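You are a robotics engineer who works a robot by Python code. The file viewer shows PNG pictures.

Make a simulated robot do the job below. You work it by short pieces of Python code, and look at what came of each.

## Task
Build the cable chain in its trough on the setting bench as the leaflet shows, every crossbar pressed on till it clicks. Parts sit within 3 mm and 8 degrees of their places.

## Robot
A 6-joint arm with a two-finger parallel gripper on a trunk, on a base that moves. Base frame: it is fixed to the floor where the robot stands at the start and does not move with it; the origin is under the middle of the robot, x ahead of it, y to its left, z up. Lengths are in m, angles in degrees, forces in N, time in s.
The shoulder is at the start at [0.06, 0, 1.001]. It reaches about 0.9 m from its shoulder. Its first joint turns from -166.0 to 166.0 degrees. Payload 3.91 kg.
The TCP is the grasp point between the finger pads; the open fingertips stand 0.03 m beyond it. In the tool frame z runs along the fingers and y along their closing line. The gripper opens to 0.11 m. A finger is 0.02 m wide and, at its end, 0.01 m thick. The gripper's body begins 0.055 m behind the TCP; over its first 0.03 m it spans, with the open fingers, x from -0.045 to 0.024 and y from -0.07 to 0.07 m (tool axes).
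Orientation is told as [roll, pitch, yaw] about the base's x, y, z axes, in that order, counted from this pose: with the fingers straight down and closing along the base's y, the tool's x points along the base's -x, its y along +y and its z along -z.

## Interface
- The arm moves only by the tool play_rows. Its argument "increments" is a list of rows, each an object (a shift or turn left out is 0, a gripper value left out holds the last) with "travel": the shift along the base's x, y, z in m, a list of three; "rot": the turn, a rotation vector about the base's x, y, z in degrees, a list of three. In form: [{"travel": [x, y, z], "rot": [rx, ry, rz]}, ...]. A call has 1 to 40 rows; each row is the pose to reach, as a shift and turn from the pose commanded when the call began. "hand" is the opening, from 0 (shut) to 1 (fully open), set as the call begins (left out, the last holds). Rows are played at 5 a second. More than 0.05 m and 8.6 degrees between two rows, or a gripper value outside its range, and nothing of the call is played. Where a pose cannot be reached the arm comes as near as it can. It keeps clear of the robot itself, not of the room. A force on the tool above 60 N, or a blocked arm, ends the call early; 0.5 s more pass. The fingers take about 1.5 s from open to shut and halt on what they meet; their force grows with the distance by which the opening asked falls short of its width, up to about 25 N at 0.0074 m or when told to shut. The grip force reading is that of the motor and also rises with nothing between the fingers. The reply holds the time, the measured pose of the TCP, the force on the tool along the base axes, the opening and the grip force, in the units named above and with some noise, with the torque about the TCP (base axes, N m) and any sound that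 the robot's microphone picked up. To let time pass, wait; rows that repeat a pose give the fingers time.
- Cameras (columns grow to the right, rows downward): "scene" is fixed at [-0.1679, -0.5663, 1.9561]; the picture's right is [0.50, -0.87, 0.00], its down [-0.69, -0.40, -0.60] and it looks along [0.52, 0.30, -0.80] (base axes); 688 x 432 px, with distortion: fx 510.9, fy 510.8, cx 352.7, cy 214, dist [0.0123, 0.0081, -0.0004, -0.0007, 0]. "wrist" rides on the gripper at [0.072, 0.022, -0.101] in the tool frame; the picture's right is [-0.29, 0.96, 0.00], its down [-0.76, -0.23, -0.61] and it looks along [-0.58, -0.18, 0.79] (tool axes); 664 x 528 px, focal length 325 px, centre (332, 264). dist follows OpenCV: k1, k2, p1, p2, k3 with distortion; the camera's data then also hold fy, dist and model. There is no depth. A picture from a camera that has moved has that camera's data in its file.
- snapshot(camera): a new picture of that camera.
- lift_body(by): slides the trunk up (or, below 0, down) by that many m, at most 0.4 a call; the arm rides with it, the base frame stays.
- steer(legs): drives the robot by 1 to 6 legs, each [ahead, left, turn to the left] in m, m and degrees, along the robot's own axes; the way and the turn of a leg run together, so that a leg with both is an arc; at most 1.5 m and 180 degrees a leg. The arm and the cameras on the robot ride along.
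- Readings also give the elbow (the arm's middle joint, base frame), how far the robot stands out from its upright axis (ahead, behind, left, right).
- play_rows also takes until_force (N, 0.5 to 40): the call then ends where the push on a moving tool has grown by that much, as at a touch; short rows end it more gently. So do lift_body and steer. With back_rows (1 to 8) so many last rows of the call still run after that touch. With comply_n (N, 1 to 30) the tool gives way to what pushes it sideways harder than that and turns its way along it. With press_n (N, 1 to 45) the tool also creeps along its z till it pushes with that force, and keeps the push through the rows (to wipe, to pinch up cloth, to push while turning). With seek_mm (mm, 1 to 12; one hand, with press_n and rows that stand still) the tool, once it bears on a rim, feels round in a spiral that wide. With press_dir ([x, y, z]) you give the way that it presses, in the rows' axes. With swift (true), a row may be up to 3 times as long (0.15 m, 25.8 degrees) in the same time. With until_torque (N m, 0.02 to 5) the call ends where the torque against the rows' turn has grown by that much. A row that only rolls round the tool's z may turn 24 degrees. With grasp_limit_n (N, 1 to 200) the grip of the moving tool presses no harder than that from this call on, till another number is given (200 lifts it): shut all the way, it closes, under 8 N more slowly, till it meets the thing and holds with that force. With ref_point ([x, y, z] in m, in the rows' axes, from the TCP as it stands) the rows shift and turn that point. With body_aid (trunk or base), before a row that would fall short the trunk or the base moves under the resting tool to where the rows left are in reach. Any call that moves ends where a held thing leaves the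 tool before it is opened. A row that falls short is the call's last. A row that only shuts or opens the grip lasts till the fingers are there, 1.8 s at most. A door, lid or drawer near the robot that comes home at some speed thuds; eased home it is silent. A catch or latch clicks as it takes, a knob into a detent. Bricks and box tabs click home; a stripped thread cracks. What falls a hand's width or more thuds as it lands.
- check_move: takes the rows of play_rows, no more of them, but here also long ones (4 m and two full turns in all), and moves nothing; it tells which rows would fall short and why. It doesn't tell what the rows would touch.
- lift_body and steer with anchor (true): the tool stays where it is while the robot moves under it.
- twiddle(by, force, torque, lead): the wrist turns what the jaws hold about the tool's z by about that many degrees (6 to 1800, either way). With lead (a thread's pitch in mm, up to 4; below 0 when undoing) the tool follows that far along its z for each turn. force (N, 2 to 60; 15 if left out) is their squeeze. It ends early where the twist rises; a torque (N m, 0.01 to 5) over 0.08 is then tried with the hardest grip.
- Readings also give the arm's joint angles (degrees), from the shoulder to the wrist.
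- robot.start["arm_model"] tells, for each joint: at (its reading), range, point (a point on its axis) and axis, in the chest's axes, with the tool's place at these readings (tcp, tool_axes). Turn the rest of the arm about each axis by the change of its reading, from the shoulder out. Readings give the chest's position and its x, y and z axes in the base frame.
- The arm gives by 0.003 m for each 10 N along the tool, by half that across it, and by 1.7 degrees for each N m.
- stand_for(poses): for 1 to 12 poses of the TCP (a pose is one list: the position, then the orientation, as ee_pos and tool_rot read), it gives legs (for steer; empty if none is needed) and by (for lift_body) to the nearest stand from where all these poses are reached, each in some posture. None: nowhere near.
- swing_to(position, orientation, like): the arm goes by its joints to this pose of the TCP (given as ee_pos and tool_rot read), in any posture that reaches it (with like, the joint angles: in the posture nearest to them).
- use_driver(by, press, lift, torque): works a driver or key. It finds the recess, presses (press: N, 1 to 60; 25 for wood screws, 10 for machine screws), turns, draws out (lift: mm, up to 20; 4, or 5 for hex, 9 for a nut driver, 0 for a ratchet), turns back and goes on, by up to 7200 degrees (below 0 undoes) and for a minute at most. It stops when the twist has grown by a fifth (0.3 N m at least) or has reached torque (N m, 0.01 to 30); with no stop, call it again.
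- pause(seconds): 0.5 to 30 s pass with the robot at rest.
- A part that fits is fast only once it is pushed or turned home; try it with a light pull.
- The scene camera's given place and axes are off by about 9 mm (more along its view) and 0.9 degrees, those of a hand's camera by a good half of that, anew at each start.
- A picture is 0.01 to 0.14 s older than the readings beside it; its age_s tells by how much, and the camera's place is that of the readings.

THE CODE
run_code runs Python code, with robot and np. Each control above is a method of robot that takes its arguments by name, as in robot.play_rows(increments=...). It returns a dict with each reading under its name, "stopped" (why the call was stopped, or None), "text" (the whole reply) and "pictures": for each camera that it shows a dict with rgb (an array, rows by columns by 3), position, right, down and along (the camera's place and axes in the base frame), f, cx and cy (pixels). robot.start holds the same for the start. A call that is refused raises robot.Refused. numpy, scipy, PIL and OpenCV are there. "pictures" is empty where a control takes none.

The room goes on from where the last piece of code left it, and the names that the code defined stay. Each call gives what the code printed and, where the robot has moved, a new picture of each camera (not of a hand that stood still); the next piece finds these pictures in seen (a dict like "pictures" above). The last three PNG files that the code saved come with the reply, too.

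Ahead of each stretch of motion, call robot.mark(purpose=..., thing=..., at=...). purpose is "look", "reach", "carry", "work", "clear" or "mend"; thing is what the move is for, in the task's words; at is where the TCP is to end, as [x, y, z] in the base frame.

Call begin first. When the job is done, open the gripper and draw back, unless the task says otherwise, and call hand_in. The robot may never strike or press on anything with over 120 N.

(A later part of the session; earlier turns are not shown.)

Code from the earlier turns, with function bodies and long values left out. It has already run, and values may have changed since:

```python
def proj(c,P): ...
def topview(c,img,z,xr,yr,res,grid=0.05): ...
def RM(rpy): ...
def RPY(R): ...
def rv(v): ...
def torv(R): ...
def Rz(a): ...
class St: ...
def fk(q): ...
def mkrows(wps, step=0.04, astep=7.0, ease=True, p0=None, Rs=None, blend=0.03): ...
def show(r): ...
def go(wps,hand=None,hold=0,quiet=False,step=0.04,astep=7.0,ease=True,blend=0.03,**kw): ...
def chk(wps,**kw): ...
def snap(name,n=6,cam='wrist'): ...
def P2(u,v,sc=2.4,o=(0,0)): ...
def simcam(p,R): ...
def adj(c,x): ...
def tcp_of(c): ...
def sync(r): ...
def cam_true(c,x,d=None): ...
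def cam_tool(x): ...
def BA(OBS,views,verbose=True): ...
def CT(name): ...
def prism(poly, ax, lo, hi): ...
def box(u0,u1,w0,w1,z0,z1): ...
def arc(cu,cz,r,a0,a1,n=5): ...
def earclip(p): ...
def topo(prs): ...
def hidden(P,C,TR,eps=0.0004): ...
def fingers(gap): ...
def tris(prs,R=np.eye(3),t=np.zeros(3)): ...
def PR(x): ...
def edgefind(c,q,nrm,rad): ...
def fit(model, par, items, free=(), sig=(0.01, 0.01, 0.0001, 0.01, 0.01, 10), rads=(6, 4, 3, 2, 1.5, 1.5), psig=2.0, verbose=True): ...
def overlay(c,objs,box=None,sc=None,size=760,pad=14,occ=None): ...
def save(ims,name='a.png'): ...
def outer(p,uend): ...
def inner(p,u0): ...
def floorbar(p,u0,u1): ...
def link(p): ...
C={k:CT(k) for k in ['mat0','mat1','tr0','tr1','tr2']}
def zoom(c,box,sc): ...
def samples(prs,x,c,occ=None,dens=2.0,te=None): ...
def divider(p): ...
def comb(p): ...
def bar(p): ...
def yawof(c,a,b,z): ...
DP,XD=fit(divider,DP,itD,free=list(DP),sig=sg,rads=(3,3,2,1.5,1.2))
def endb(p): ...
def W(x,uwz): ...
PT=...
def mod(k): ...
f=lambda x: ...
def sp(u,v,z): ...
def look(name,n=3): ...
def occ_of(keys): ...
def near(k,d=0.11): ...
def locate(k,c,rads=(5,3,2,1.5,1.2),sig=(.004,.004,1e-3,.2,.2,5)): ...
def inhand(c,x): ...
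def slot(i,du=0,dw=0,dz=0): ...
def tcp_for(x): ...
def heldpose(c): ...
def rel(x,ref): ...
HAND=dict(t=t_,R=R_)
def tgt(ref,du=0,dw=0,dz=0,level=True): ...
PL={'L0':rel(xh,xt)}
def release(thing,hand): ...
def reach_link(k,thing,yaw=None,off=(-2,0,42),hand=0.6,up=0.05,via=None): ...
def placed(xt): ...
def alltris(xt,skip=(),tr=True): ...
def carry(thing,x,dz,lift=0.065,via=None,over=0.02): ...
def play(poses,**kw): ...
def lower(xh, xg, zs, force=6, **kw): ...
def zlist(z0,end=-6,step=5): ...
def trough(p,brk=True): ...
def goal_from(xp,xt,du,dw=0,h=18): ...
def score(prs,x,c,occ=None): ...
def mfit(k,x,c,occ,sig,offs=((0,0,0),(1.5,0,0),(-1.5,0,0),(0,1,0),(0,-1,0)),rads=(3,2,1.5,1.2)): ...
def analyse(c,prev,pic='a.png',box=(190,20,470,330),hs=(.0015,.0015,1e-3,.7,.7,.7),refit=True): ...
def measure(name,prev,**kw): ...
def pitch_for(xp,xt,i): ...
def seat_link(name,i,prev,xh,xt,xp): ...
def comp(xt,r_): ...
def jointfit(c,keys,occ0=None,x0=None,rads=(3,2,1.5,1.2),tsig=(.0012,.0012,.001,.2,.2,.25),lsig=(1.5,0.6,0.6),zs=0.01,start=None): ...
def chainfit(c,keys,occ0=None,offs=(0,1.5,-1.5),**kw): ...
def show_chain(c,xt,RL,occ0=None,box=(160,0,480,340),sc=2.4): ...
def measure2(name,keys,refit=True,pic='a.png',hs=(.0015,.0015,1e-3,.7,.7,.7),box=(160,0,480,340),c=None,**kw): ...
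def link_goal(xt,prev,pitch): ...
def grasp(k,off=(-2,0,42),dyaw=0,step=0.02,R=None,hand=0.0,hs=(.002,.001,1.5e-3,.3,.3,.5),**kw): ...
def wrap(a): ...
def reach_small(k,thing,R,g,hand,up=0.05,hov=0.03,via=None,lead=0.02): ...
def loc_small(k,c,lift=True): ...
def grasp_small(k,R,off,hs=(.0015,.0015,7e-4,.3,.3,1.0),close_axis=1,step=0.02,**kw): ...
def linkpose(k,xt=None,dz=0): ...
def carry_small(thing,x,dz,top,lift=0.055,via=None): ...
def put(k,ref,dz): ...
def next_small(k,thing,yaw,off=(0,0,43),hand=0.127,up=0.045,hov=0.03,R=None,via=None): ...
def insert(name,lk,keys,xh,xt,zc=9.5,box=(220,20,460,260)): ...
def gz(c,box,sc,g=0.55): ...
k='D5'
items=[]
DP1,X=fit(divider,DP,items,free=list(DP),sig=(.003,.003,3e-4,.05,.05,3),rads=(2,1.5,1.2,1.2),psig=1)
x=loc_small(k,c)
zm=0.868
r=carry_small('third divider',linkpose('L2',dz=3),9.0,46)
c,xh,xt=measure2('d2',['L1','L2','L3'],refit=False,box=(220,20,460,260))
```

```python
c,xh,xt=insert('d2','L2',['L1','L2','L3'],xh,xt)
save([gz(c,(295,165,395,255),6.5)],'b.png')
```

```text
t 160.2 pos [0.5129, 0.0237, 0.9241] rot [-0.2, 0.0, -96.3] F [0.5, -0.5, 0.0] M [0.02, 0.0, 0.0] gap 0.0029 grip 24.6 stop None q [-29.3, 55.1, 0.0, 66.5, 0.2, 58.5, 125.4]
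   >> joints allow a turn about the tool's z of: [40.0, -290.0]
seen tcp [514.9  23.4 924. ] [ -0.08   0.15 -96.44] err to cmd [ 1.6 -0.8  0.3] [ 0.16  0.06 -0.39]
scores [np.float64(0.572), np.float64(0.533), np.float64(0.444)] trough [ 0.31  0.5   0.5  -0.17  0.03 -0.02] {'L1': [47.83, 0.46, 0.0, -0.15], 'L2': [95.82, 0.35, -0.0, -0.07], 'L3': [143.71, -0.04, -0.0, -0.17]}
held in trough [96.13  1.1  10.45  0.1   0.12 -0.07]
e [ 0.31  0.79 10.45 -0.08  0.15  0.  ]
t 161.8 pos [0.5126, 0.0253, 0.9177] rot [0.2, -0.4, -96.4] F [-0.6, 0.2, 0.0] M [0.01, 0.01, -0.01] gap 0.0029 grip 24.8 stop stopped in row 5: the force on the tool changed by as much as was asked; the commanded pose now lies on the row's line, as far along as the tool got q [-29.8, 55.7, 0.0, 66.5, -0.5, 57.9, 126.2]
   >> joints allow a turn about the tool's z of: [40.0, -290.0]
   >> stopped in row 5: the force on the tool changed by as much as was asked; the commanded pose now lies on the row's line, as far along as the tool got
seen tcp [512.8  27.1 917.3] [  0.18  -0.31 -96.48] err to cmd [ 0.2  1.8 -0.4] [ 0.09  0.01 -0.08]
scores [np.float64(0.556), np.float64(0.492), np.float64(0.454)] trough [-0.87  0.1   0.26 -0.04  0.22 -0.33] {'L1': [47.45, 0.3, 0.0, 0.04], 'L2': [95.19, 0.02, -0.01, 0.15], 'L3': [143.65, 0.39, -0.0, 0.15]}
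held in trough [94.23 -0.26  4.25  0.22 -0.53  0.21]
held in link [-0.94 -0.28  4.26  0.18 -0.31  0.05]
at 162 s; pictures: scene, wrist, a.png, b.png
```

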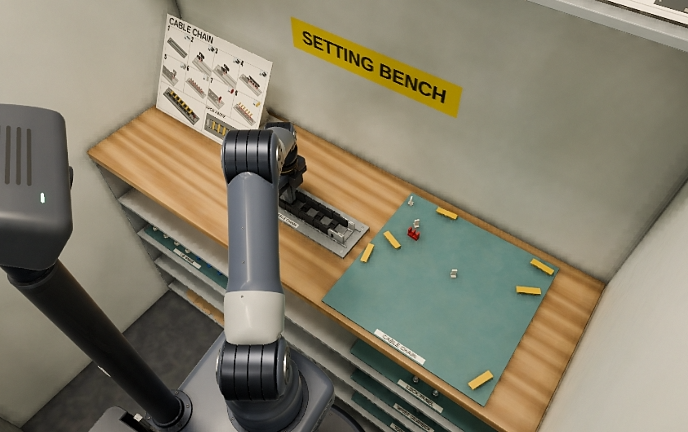

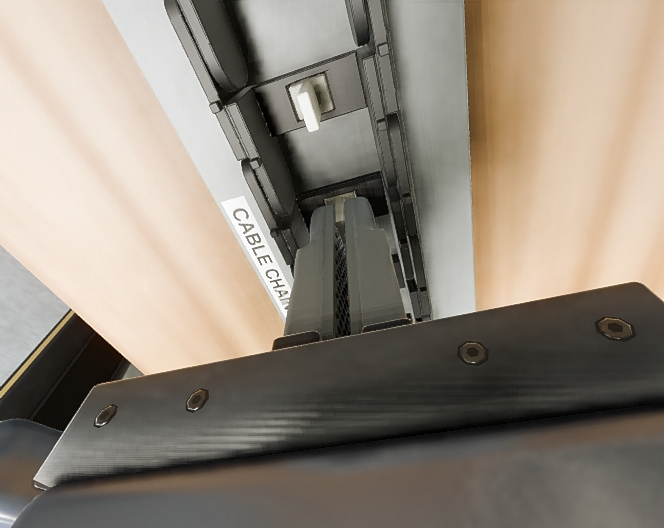

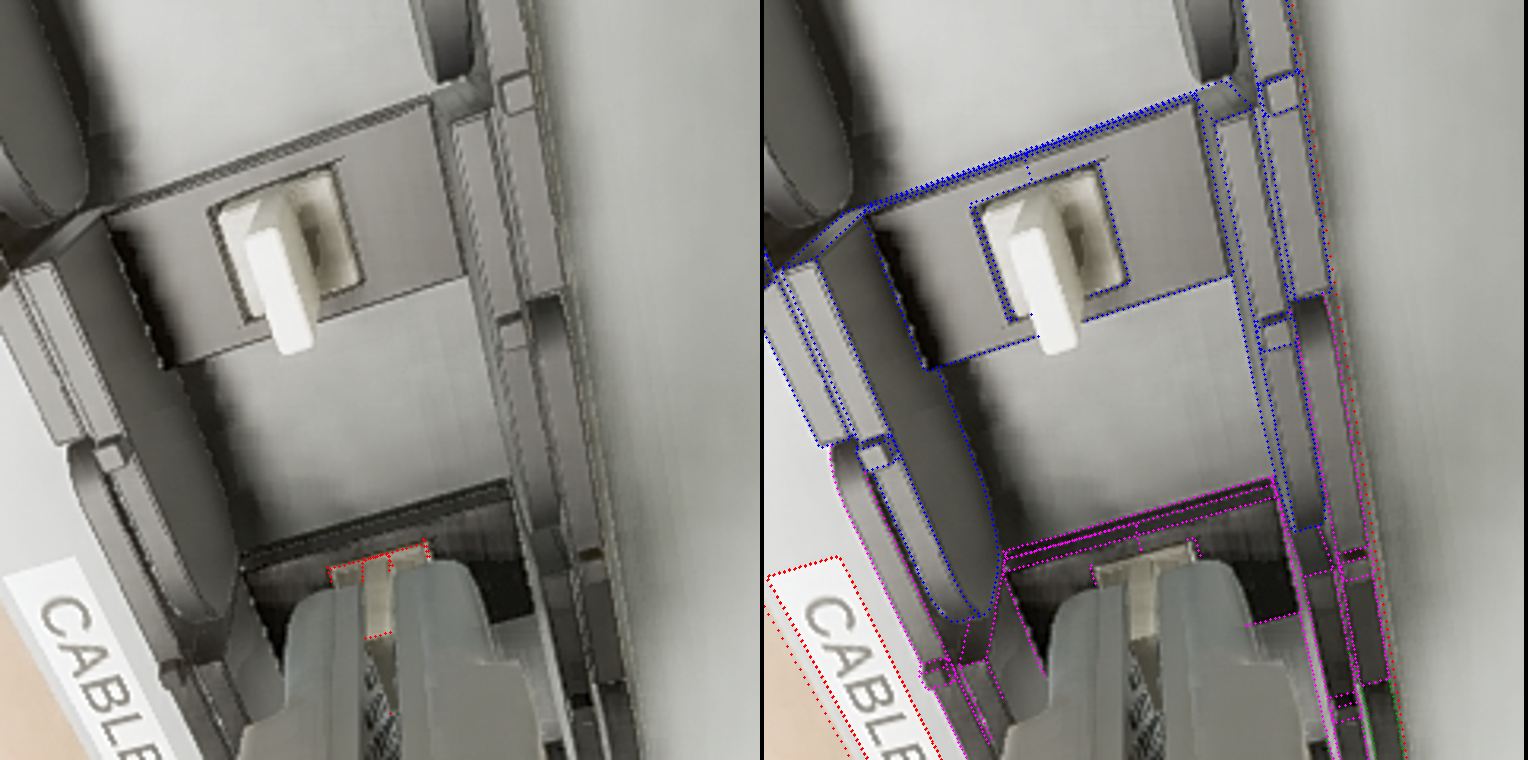

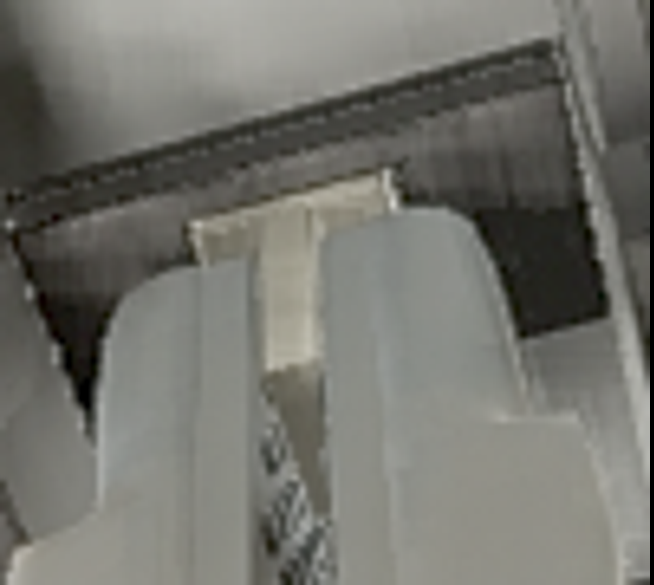

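```python
put('Dc','L2',3)
r=release('third divider',0.127)
k='D2'; PT[k][5]=wrap(PT[k][5]-180); c,x=next_small(k,'fourth divider',PT[k][5],off=(1.5,0,43))
```

```text
t 166.6 pos [0.5205, -0.46, 0.9406] rot [-0.1, 0.0, -65.0] F [0.3, 0.0, -0.2] M [0.0, 0.0, 0.04] gap 0.0138 grip 0.0 stop None q [23.3, 51.0, 0.0, 71.0, 0.0, 58.1, 41.4]
   >> joints allow a turn about the tool's z of: [130.0, -210.0]
seen tcp [ 520.6 -458.9  940.7] [ -0.09   0.23 -64.96] err to cmd [ 1.9 -1.9 -0.3] [0.17 0.18 0.24]
D2 scores [(0.679, [0.2, 0.0, -0.3]), (0.679, [0.2, 0.0, -0.2]), (0.679, [0.2, 0.0, -0.3]), (0.679, [0.2, 0.0, -0.3]), (0.679, [0.2, 0.0, -0.2])]
D2 [ 518.2 -455.9  867. ] [  0.1  -0.  -63.9]
at 167 s; pictures: scene, wrist, c.png
```

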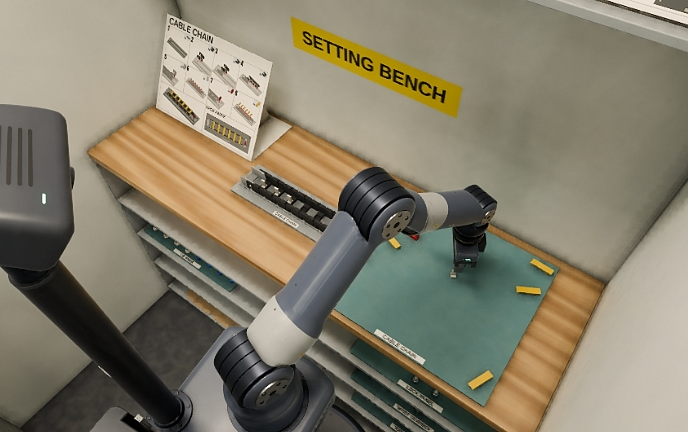

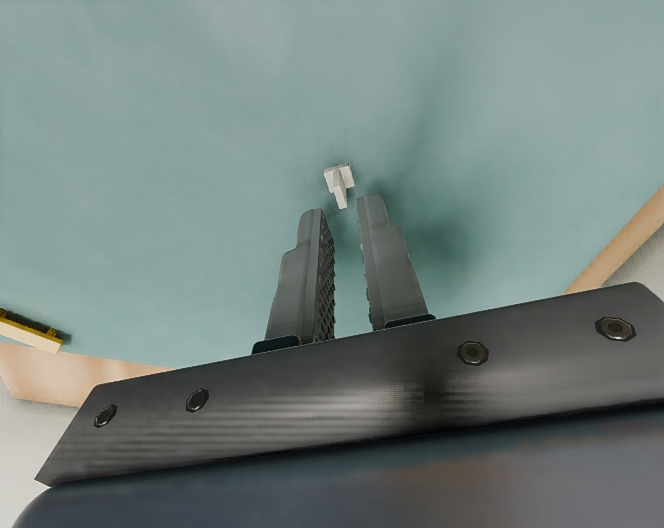

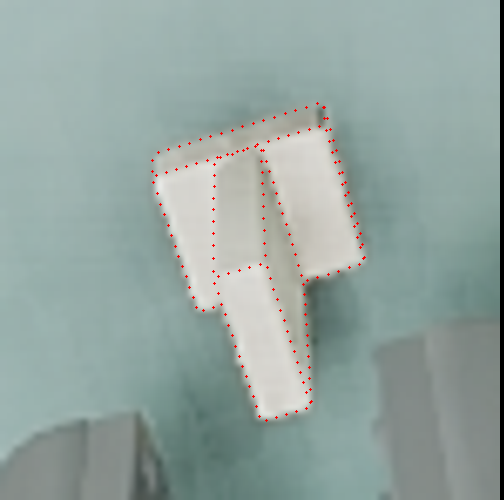

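```python
c,xh=grasp_small(k,RM((0,0,x[5])),(1.5,0,43)); HAND['t']=HAND['t1']*[1,0,1]
r=carry_small('fourth divider',linkpose('L3',dz=3),9.5,46)
c,xh,xt=measure2('d3',['L2','L3','L4'],refit=False,box=(220,20,460,260))
print('held in link',rel(xh,linkpose('L3',xt)).round(2))
```

```text
seen tcp [ 517.9 -456.2  911.3] [ -0.11  -0.22 -63.94] err to cmd [-1.   1.1  1.3] [-0.24 -0.   -0.07]
D2 scores [(0.674, [-0.2, 1.3, 1.5]), (0.674, [-0.2, 1.2, 1.5]), (0.673, [-0.1, 1.2, 1.4]), (0.404, [-2.0, 1.1, 0.7]), (0.242, [0.3, -1.3, 0.6])]
before [ 0.42  1.77 42.84] force [-0.1, 0.2, -1.1]
t 168.3 pos [0.5161, -0.4556, 0.9109] rot [-0.3, -0.2, -63.9] F [0.5, -0.3, -0.3] M [0.0, 0.01, -0.04] gap 0.003 grip 24.7 stop None q [23.1, 53.3, 0.0, 73.0, -0.4, 53.6, 40.9]
   >> mean force: [-0.11, 0.08, -0.15]
   >> joints allow a turn about the tool's z of: [130.0, -210.0]
seen tcp [ 517.4 -455.8  911.6] [ -0.15  -0.2  -63.94] err to cmd [-0.5  0.4  0.3] [0.   0.05 0.01]
D2 scores [(0.715, [0.3, 0.1, 0.0]), (0.712, [0.4, 0.1, -0.1]), (0.698, [0.3, 0.1, 0.1])]
in hand [ 0.09  0.08 42.82] [-0.24 -0.16  0.84]
t 172.8 pos [0.5092, -0.0226, 0.9255] rot [0.1, 0.1, -96.2] F [-0.8, 0.1, -0.3] M [-0.01, -0.02, -0.01] gap 0.0027 grip 24.8 stop None q [-25.4, 51.7, 0.0, 73.0, 0.0, 55.1, 121.3]
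   >> joints allow a turn about the tool's z of: [50.0, -290.0]
seen tcp [509.9 -22.1 925.5] [  0.22  -0.08 -96.2 ] err to cmd [ 1.2 -2.3 -1.3] [-0.1  -0.21  0.01]
scores [np.float64(0.504), np.float64(0.479), np.float64(0.397)] trough [ 1.02  0.19 -0.37  0.31 -0.32  0.17] {'L2': [95.33, 0.03, -0.01, -0.45], 'L3': [143.42, 0.21, -0.0, -0.05], 'L4': [191.23, -0.22, 0.0, -0.11]}
held in trough [144.9    1.39  10.77  -0.09   0.24  -0.01]
held in link [ 1.42  1.12 10.78  0.22 -0.08  0.04]
at 173 s; pictures: scene, wrist, b.png, a.png
```

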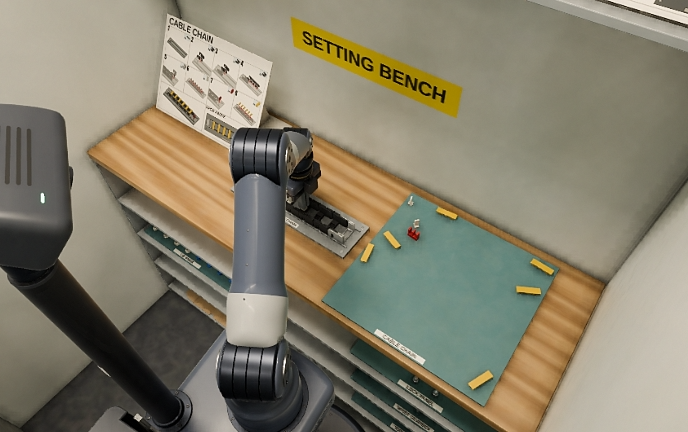

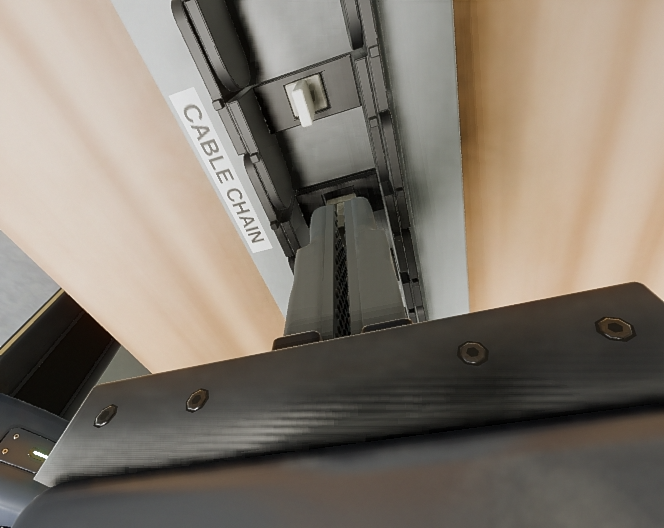

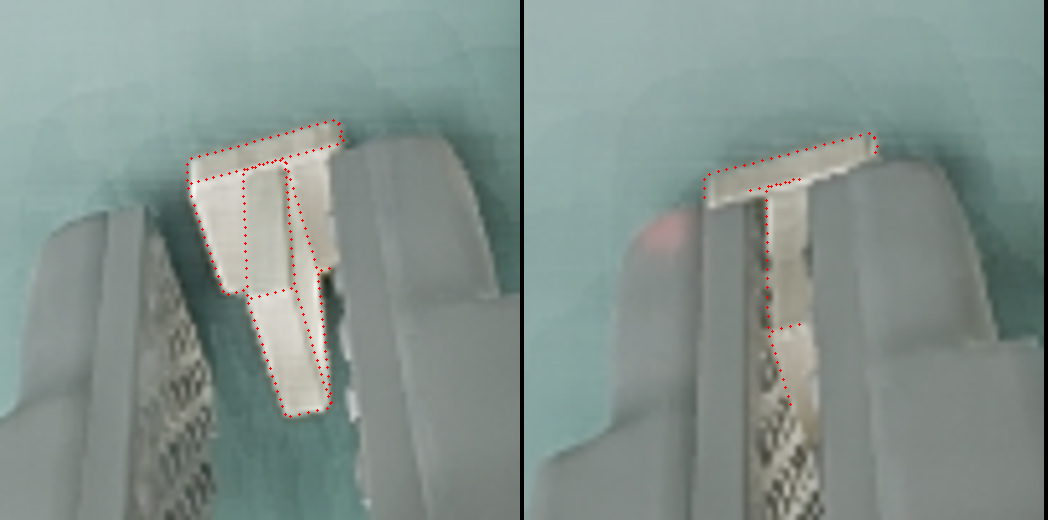

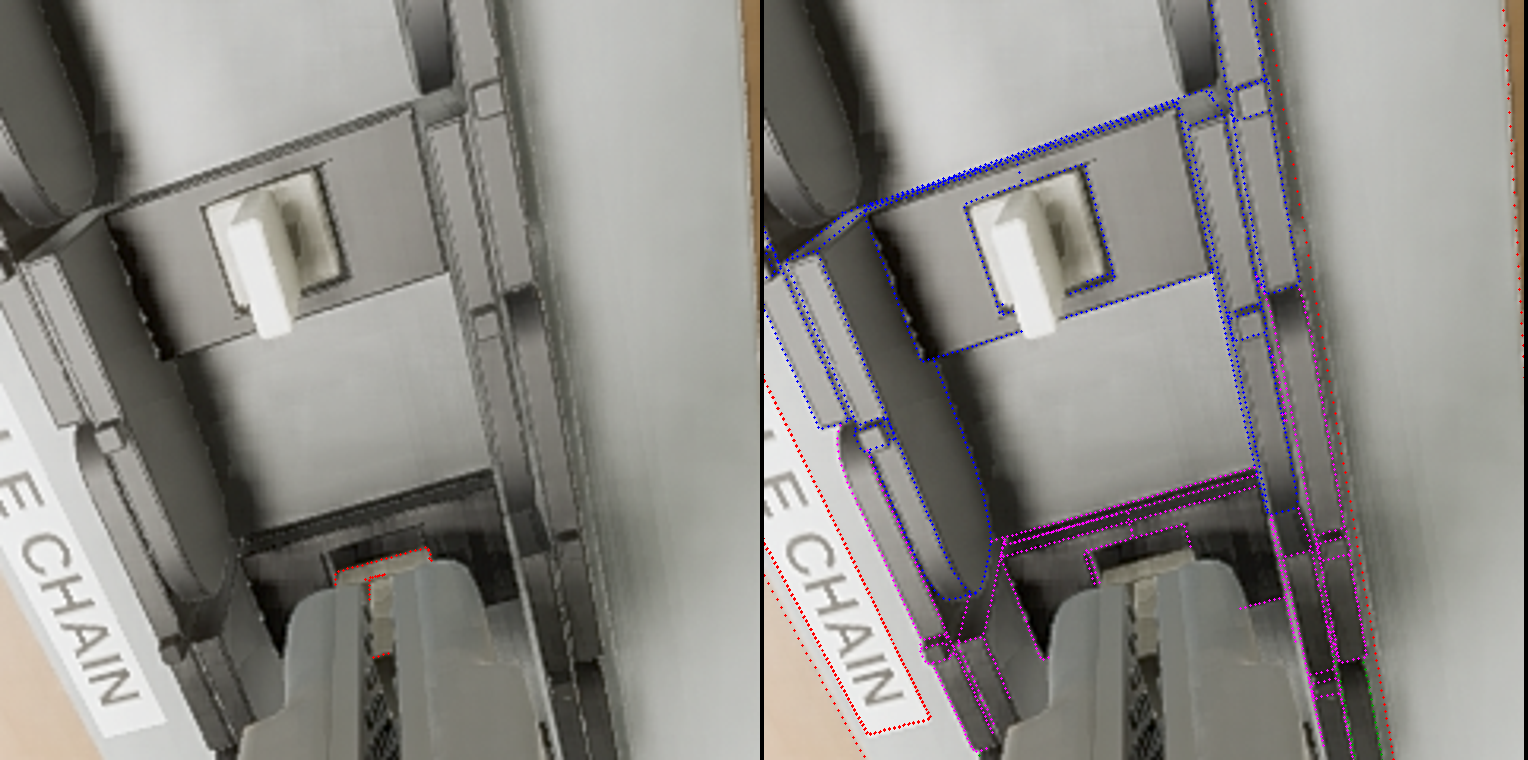

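```python
c,xh,xt=insert('d3','L3',['L2','L3','L4'],xh,xt)
save([gz(c,(295,165,395,255),6.5)],'b.png')
```

```text
t 173.3 pos [0.5079, -0.0198, 0.9251] rot [0.1, 0.0, -96.1] F [-0.4, 0.4, 1.1] M [-0.06, 0.0, -0.01] gap 0.0027 grip 24.6 stop None q [-25.6, 51.7, 0.0, 73.3, 0.0, 54.9, 121.5]
   >> joints allow a turn about the tool's z of: [50.0, -290.0]
seen tcp [506.7 -20.1 923.9] [  0.1    0.09 -96.21] err to cmd [-2.4  0.6 -0.4] [ 0.08 -0.11  0.03]
scores [np.float64(0.544), np.float64(0.499), np.float64(0.437)] trough [ 0.68 -0.6  -0.05 -0.42  0.11 -0.  ] {'L2': [95.11, -0.25, -0.01, -0.25], 'L3': [143.19, -0.22, -0.0, -0.05], 'L4': [191.21, -0.6, 0.0, -0.03]}
held in trough [143.36  -0.98   9.87   0.52  -0.02   0.15]
e [ 0.19 -0.69  9.88  0.1   0.09  0.2 ]
t 175.0 pos [0.5078, -0.019, 0.9183] rot [-0.4, -0.3, -96.1] F [-0.2, 0.5, 0.1] M [-0.02, -0.02, 0.01] gap 0.0027 grip 25.3 stop stopped in row 6: the force on the tool changed by as much as was asked; the commanded pose now lies on the row's line, as far along as the tool got q [-25.7, 52.8, 0.0, 72.4, -0.1, 55.2, 121.7]
   >> joints allow a turn about the tool's z of: [50.0, -290.0]
   >> stopped in row 6: the force on the tool changed by as much as was asked; the commanded pose now lies on the row's line, as far along as the tool got
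seen tcp [509.  -18.1 917.7] [ -0.32  -0.18 -96.2 ] err to cmd [ 1.2  0.9 -0.6] [ 0.11 -0.09 -0.1 ]
scores [np.float64(0.522), np.float64(0.472), np.float64(0.464)] trough [-0.24  0.16  0.21 -0.4   0.05  0.01] {'L2': [95.06, -0.32, -0.01, -0.12], 'L3': [142.54, -0.36, -0.01, 0.07], 'L4': [191.15, -0.53, 0.0, 0.04]}
held in trough [142.28  -0.04   3.25   0.07  -0.23   0.16]
held in link [-0.26  0.34  3.26 -0.32 -0.19  0.08]
at 175 s; pictures: scene, wrist, a.png, b.png
```

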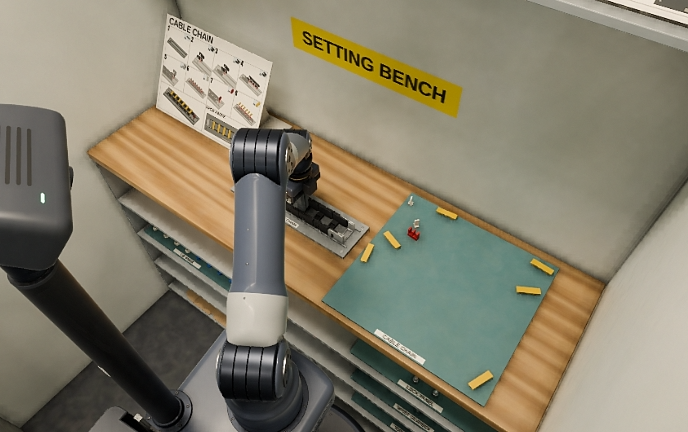

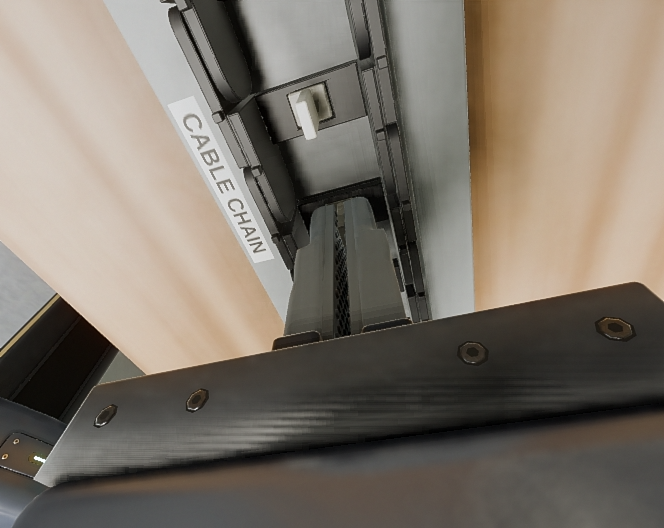

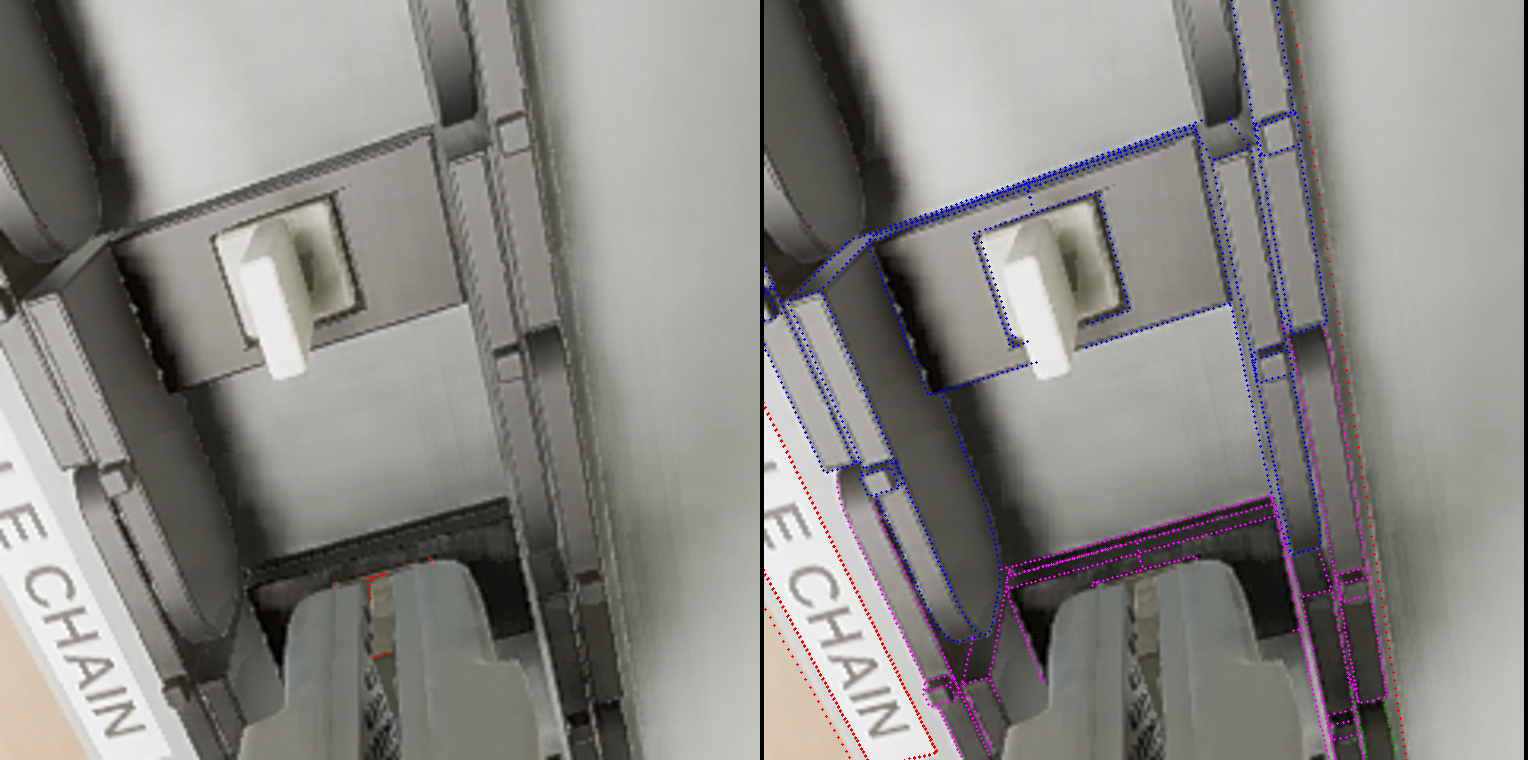

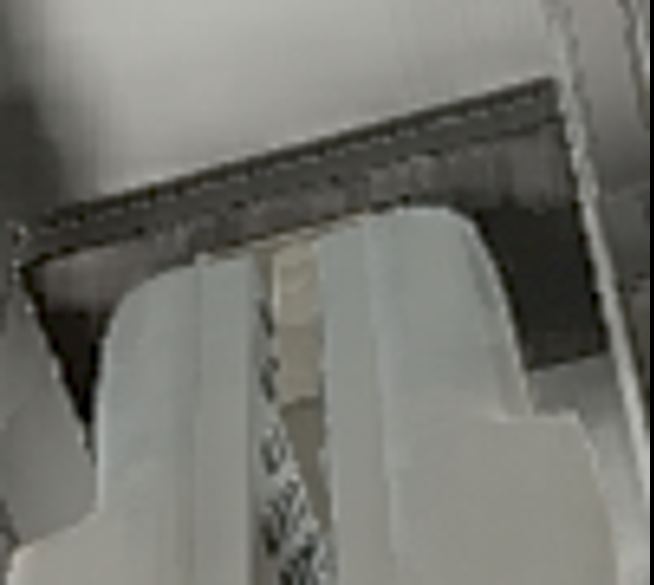

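```python
put('Dd','L3',3)
r=release('fourth divider',0.127)
k='D1'; PT[k][5]=wrap(PT[k][5]-180); c,x=next_small(k,'fifth divider',PT[k][5],off=(1.5,0,43))
xk=loc_small('K',c)
for u in(-6,6):
    for w in(-15,15): print(rel(np.r_[W(xk,(u,w,0)),0,0,0],x)[:2].round(1))
```

```text
t 178.2 pos [0.6131, -0.3124, 0.9421] rot [0.1, 0.1, -48.1] F [-0.8, 0.2, -0.9] M [0.01, 0.0, 0.0] gap 0.0139 grip 0.0 stop None q [6.4, 57.9, 0.0, 57.1, 0.2, 64.9, 41.4]
   >> joints allow a turn about the tool's z of: [130.0, -210.0]
seen tcp [ 614.3 -312.8  941.6] [  0.26   0.3  -48.1 ] err to cmd [-0.1 -1.2  0.6] [0.39 0.01 0.1 ]
D1 scores [(0.715, [0.5, 0.9, 0.5]), (0.715, [0.4, 0.9, 0.5]), (0.715, [0.5, 0.9, 0.5]), (0.715, [0.5, 0.9, 0.4]), (0.26, [0.5, -3.1, 0.0])]
D1 [ 614.4 -310.3  867.8] [  0.2  -0.  -49.3]
K scores [(0.583, [0.8, -0.2, -0.6]), (0.58, [0.9, -0.1, -0.4]), (0.579, [0.8, -0.1, -0.4]), (0.579, [0.8, -0.1, -0.4]), (0.578, [0.8, -0.1, -0.3])]
K [ 579.6 -319.   866.7] [ -0.    0.1 -11.5]
[-11.6 -47.5]
[-30.  -23.8]
[ -2.1 -40.2]
[-20.5 -16.5]
at 178 s; pictures: scene, wrist, c.png
```

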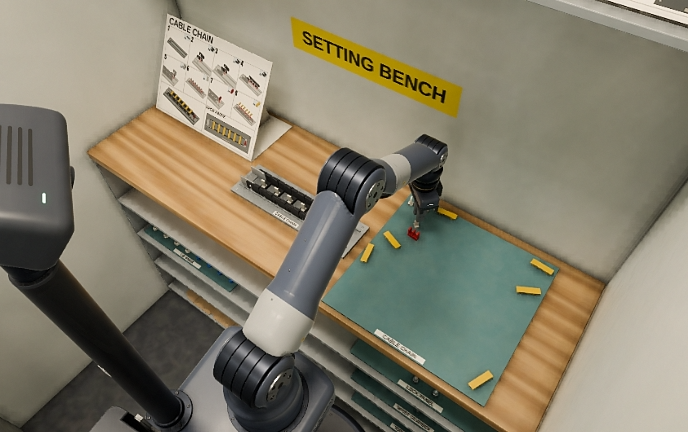

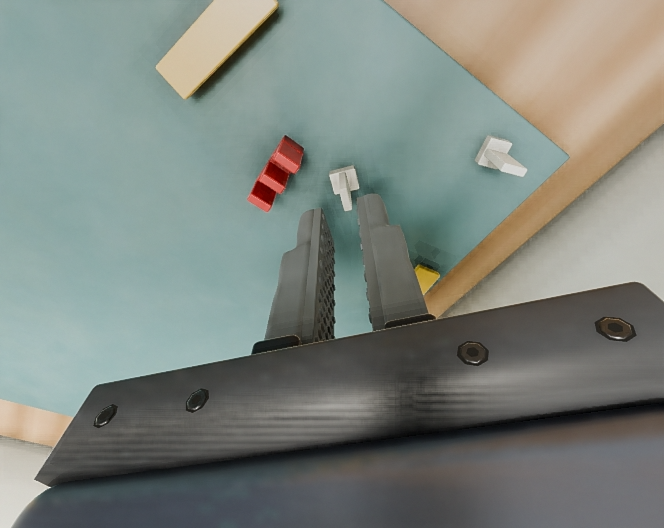

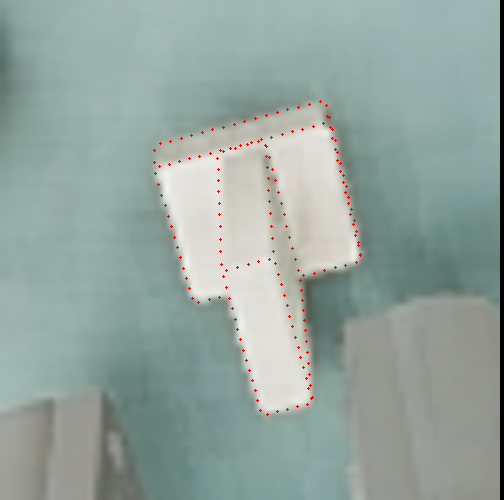

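```python
loc_small('D4',c)
c,xh=grasp_small(k,RM((0,0,x[5])),(1.5,0,43)); HAND['t']=HAND['t1']*[1,0,1]
r=carry_small('fifth divider',linkpose('L4',dz=3),9.5,46)
c,xh,xt=measure2('d4',['L3','L4','L5'],refit=False,box=(220,20,460,260))
print('held in link',rel(xh,linkpose('L4',xt)).round(2))
```

```text
D4 scores [(0.527, [1.4, -0.1, 0.1]), (0.527, [1.4, -0.1, 0.1]), (0.527, [1.4, -0.1, 0.1]), (0.291, [-1.0, -0.2, -0.2]), (0.289, [-0.9, -0.2, -0.3])]
D4 [ 677.1 -264.2  867.4] [-0.   0.  10.8]
seen tcp [ 614.8 -310.2  910.2] [ -0.08  -0.25 -49.24] err to cmd [-0.5  1.2 -0.6] [-0.24 -0.1   0.06]
D1 scores [(0.616, [-1.7, -0.6, 0.6]), (0.616, [-1.7, -0.6, 0.5]), (0.616, [-1.7, -0.6, 0.5]), (0.42, [1.3, -1.0, -1.2]), (0.234, [-1.6, 1.7, 0.4])]
before [ 2.18 -0.86 41.79] force [-0.6, 1.2, 0.7]
t 179.9 pos [0.6151, -0.3103, 0.9095] rot [-0.1, -0.2, -49.8] F [-0.5, 0.4, -0.4] M [-0.01, -0.03, 0.01] gap 0.0028 grip 24.7 stop None q [6.0, 61.0, 0.0, 57.2, -0.4, 61.7, 43.6]
   >> mean force: [-0.16, 0.0, -0.23]
   >> joints allow a turn about the tool's z of: [130.0, -210.0]
seen tcp [ 615.8 -310.4  910.3] [ -0.21  -0.17 -49.73] err to cmd [ 0.9 -0.2  0.2] [-0.03  0.15 -0.49]
D1 scores [(0.511, [0.1, -0.2, -0.5]), (0.505, [0.1, -0.0, -0.5]), (0.504, [0.1, -0.2, -0.6])]
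in hand [ 2.06 -0.24 42.32] [ 0.01 -0.16 -0.27]
t 183.0 pos [0.5011, -0.0701, 0.927] rot [-0.3, 0.2, -95.9] F [1.1, 0.0, 0.4] M [0.02, -0.01, 0.0] gap 0.0031 grip 24.7 stop None q [-20.7, 48.6, 0.0, 79.0, 0.3, 52.5, 116.3]
   >> joints allow a turn about the tool's z of: [50.0, -290.0]
seen tcp [501.4 -70.2 925.9] [ -0.25   0.23 -96.  ] err to cmd [-1.  -1.3 -0.4] [0.25 0.23 0.31]
scores [np.float64(0.535), np.float64(0.479), np.float64(0.404)] trough [ 1.95  0.25  0.45 -0.    0.17  0.14] {'L3': [141.87, -0.13, -0.01, -0.25], 'L4': [190.12, -0.42, 0.0, -0.08], 'L5': [239.17, -0.48, -0.0, 1.09]}
held in trough [190.38  -2.27  12.21  -0.25   0.06   0.22]
held in link [ 0.3  -1.85 12.21 -0.25  0.23  0.3 ]
at 183 s; pictures: scene, wrist, b.png, a.png
```

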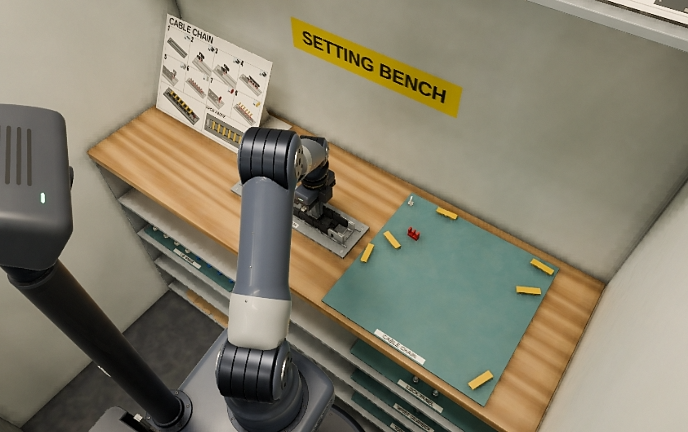

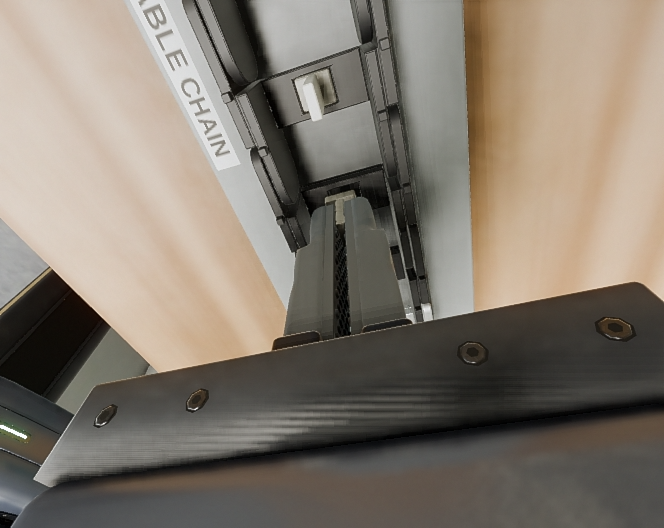

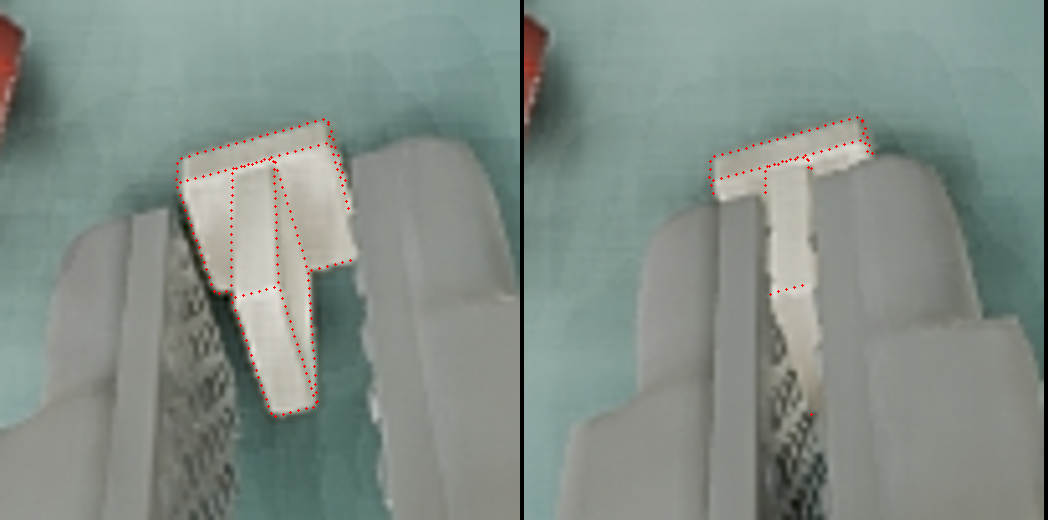

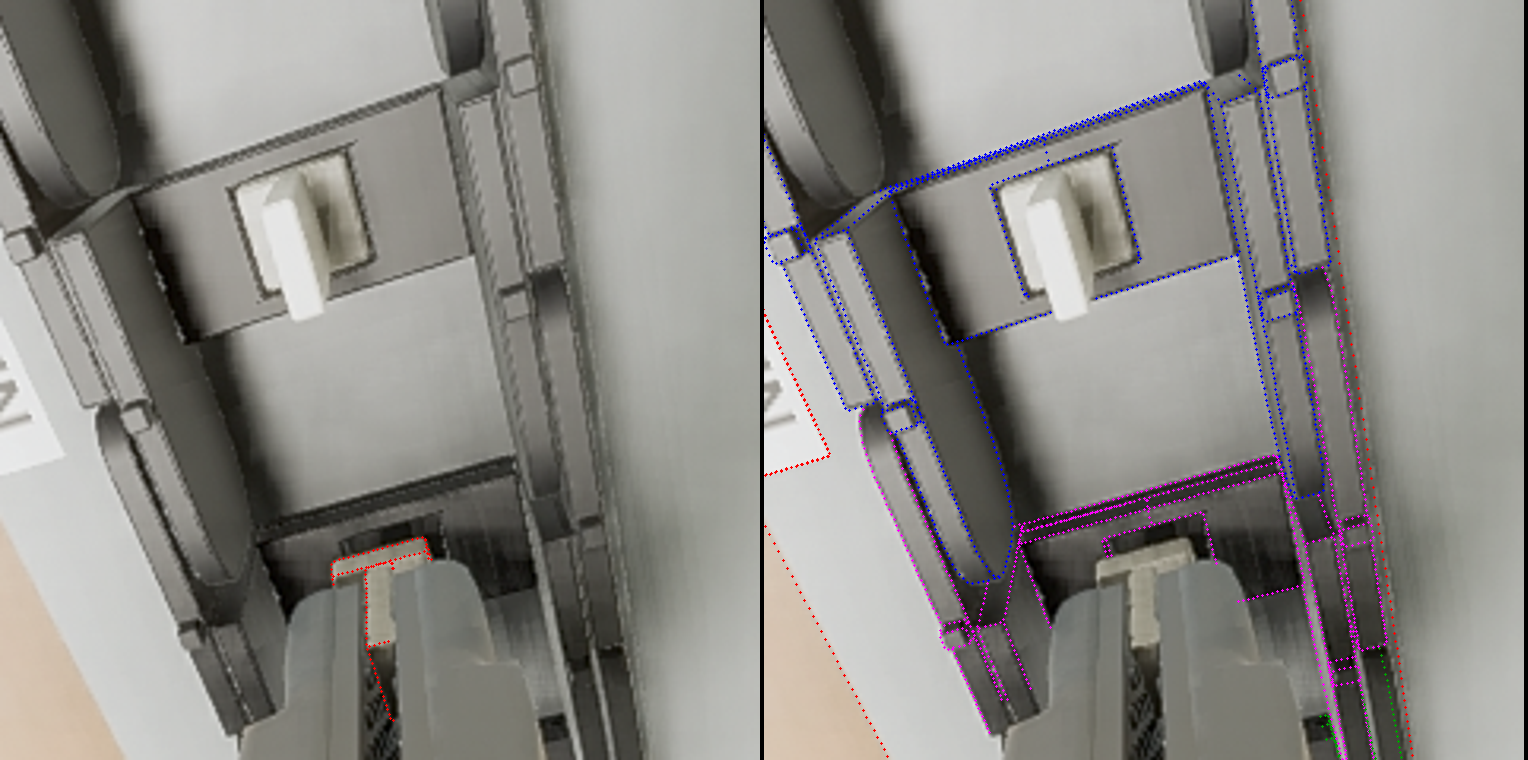

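```python
c,xh,xt=insert('d4','L4',['L3','L4','L5'],xh,xt)
save([gz(c,(295,165,395,255),6.5)],'b.png')
```

```text
t 183.7 pos [0.5027, -0.0705, 0.9242] rot [-0.1, -0.3, -96.4] F [0.1, 1.2, -0.2] M [0.0, -0.03, 0.0] gap 0.0031 grip 24.4 stop None q [-20.8, 49.2, 0.0, 78.6, -0.3, 52.4, 117.2]
   >> joints allow a turn about the tool's z of: [50.0, -290.0]
seen tcp [503.2 -71.1 923.8] [  0.06  -0.33 -96.57] err to cmd [ 0.2 -1.2  0.6] [-0.33 -0.02 -0.26]
scores [np.float64(0.528), np.float64(0.422), np.float64(0.381)] trough [ 2.56  0.14  0.16 -0.17  0.05  0.02] {'L3': [141.84, -0.22, -0.01, -0.15], 'L4': [188.85, -0.51, -0.0, 0.02], 'L5': [238.7, -0.23, 0.0, 0.1]}
held in trough [190.94   0.42   9.97   0.23  -0.37  -0.22]
e [ 2.11  0.95  9.96  0.06 -0.33 -0.24]
t 184.4 pos [0.5029, -0.0678, 0.9232] rot [0.3, -0.1, -95.9] F [0.2, -0.6, -1.2] M [0.06, 0.03, -0.02] gap 0.0031 grip 25.1 stop None q [-21.0, 49.0, 0.0, 79.1, -0.3, 51.6, 116.9]
   >> joints allow a turn about the tool's z of: [50.0, -290.0]
seen tcp [502.4 -67.5 923.5] [  0.45   0.05 -95.92] err to cmd [-0.2  1.6  0.2] [ 0.01 -0.45  0.41]
scores [np.float64(0.513), np.float64(0.509), np.float64(0.384)] trough [ 0.63 -0.25  1.19 -0.1   0.15  0.15] {'L3': [141.88, -0.21, -0.01, -0.23], 'L4': [188.85, -0.48, -0.0, -0.02], 'L5': [238.77, -0.27, 0.0, -0.09]}
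held in trough [189.13  -0.63   8.97   0.55  -0.1    0.29]
e [ 0.3  -0.13  8.97  0.45  0.05  0.31]
t 185.7 pos [0.5036, -0.0693, 0.9217] rot [-0.4, -0.1, -96.4] F [-0.6, 1.0, -0.2] M [0.02, -0.02, -0.02] gap 0.0031 grip 24.9 stop stopped in row 4: the force on the tool changed by as much as was asked; the commanded pose now lies on the row's line, as far along as the tool got q [-21.0, 49.5, 0.0, 78.2, 0.2, 52.6, 117.1]
   >> joints allow a turn about the tool's z of: [50.0, -290.0]
   >> stopped in row 4: the force on the tool changed by as much as was asked; the commanded pose now lies on the row's line, as far along as the tool got
seen tcp [504.4 -67.6 921.4] [ -0.32  -0.01 -96.56] err to cmd [ 0.8  1.7 -0.3] [ 0.08 -0.09 -0.16]
scores [np.float64(0.412), np.float64(0.291), np.float64(0.264)] trough [ 2.11 -1.47 -0.65 -0.41  0.02  0.27] {'L3': [142.17, 1.24, -0.01, -0.54], 'L4': [189.13, 1.27, -0.01, -0.05], 'L5': [239.51, 0.74, 0.0, 0.19]}
held in trough [187.55   1.67   8.26   0.09  -0.03  -0.47]
held in link [-1.58  0.46  8.26 -0.32 -0.01 -0.42]
at 186 s; pictures: scene, wrist, a.png, b.png
```

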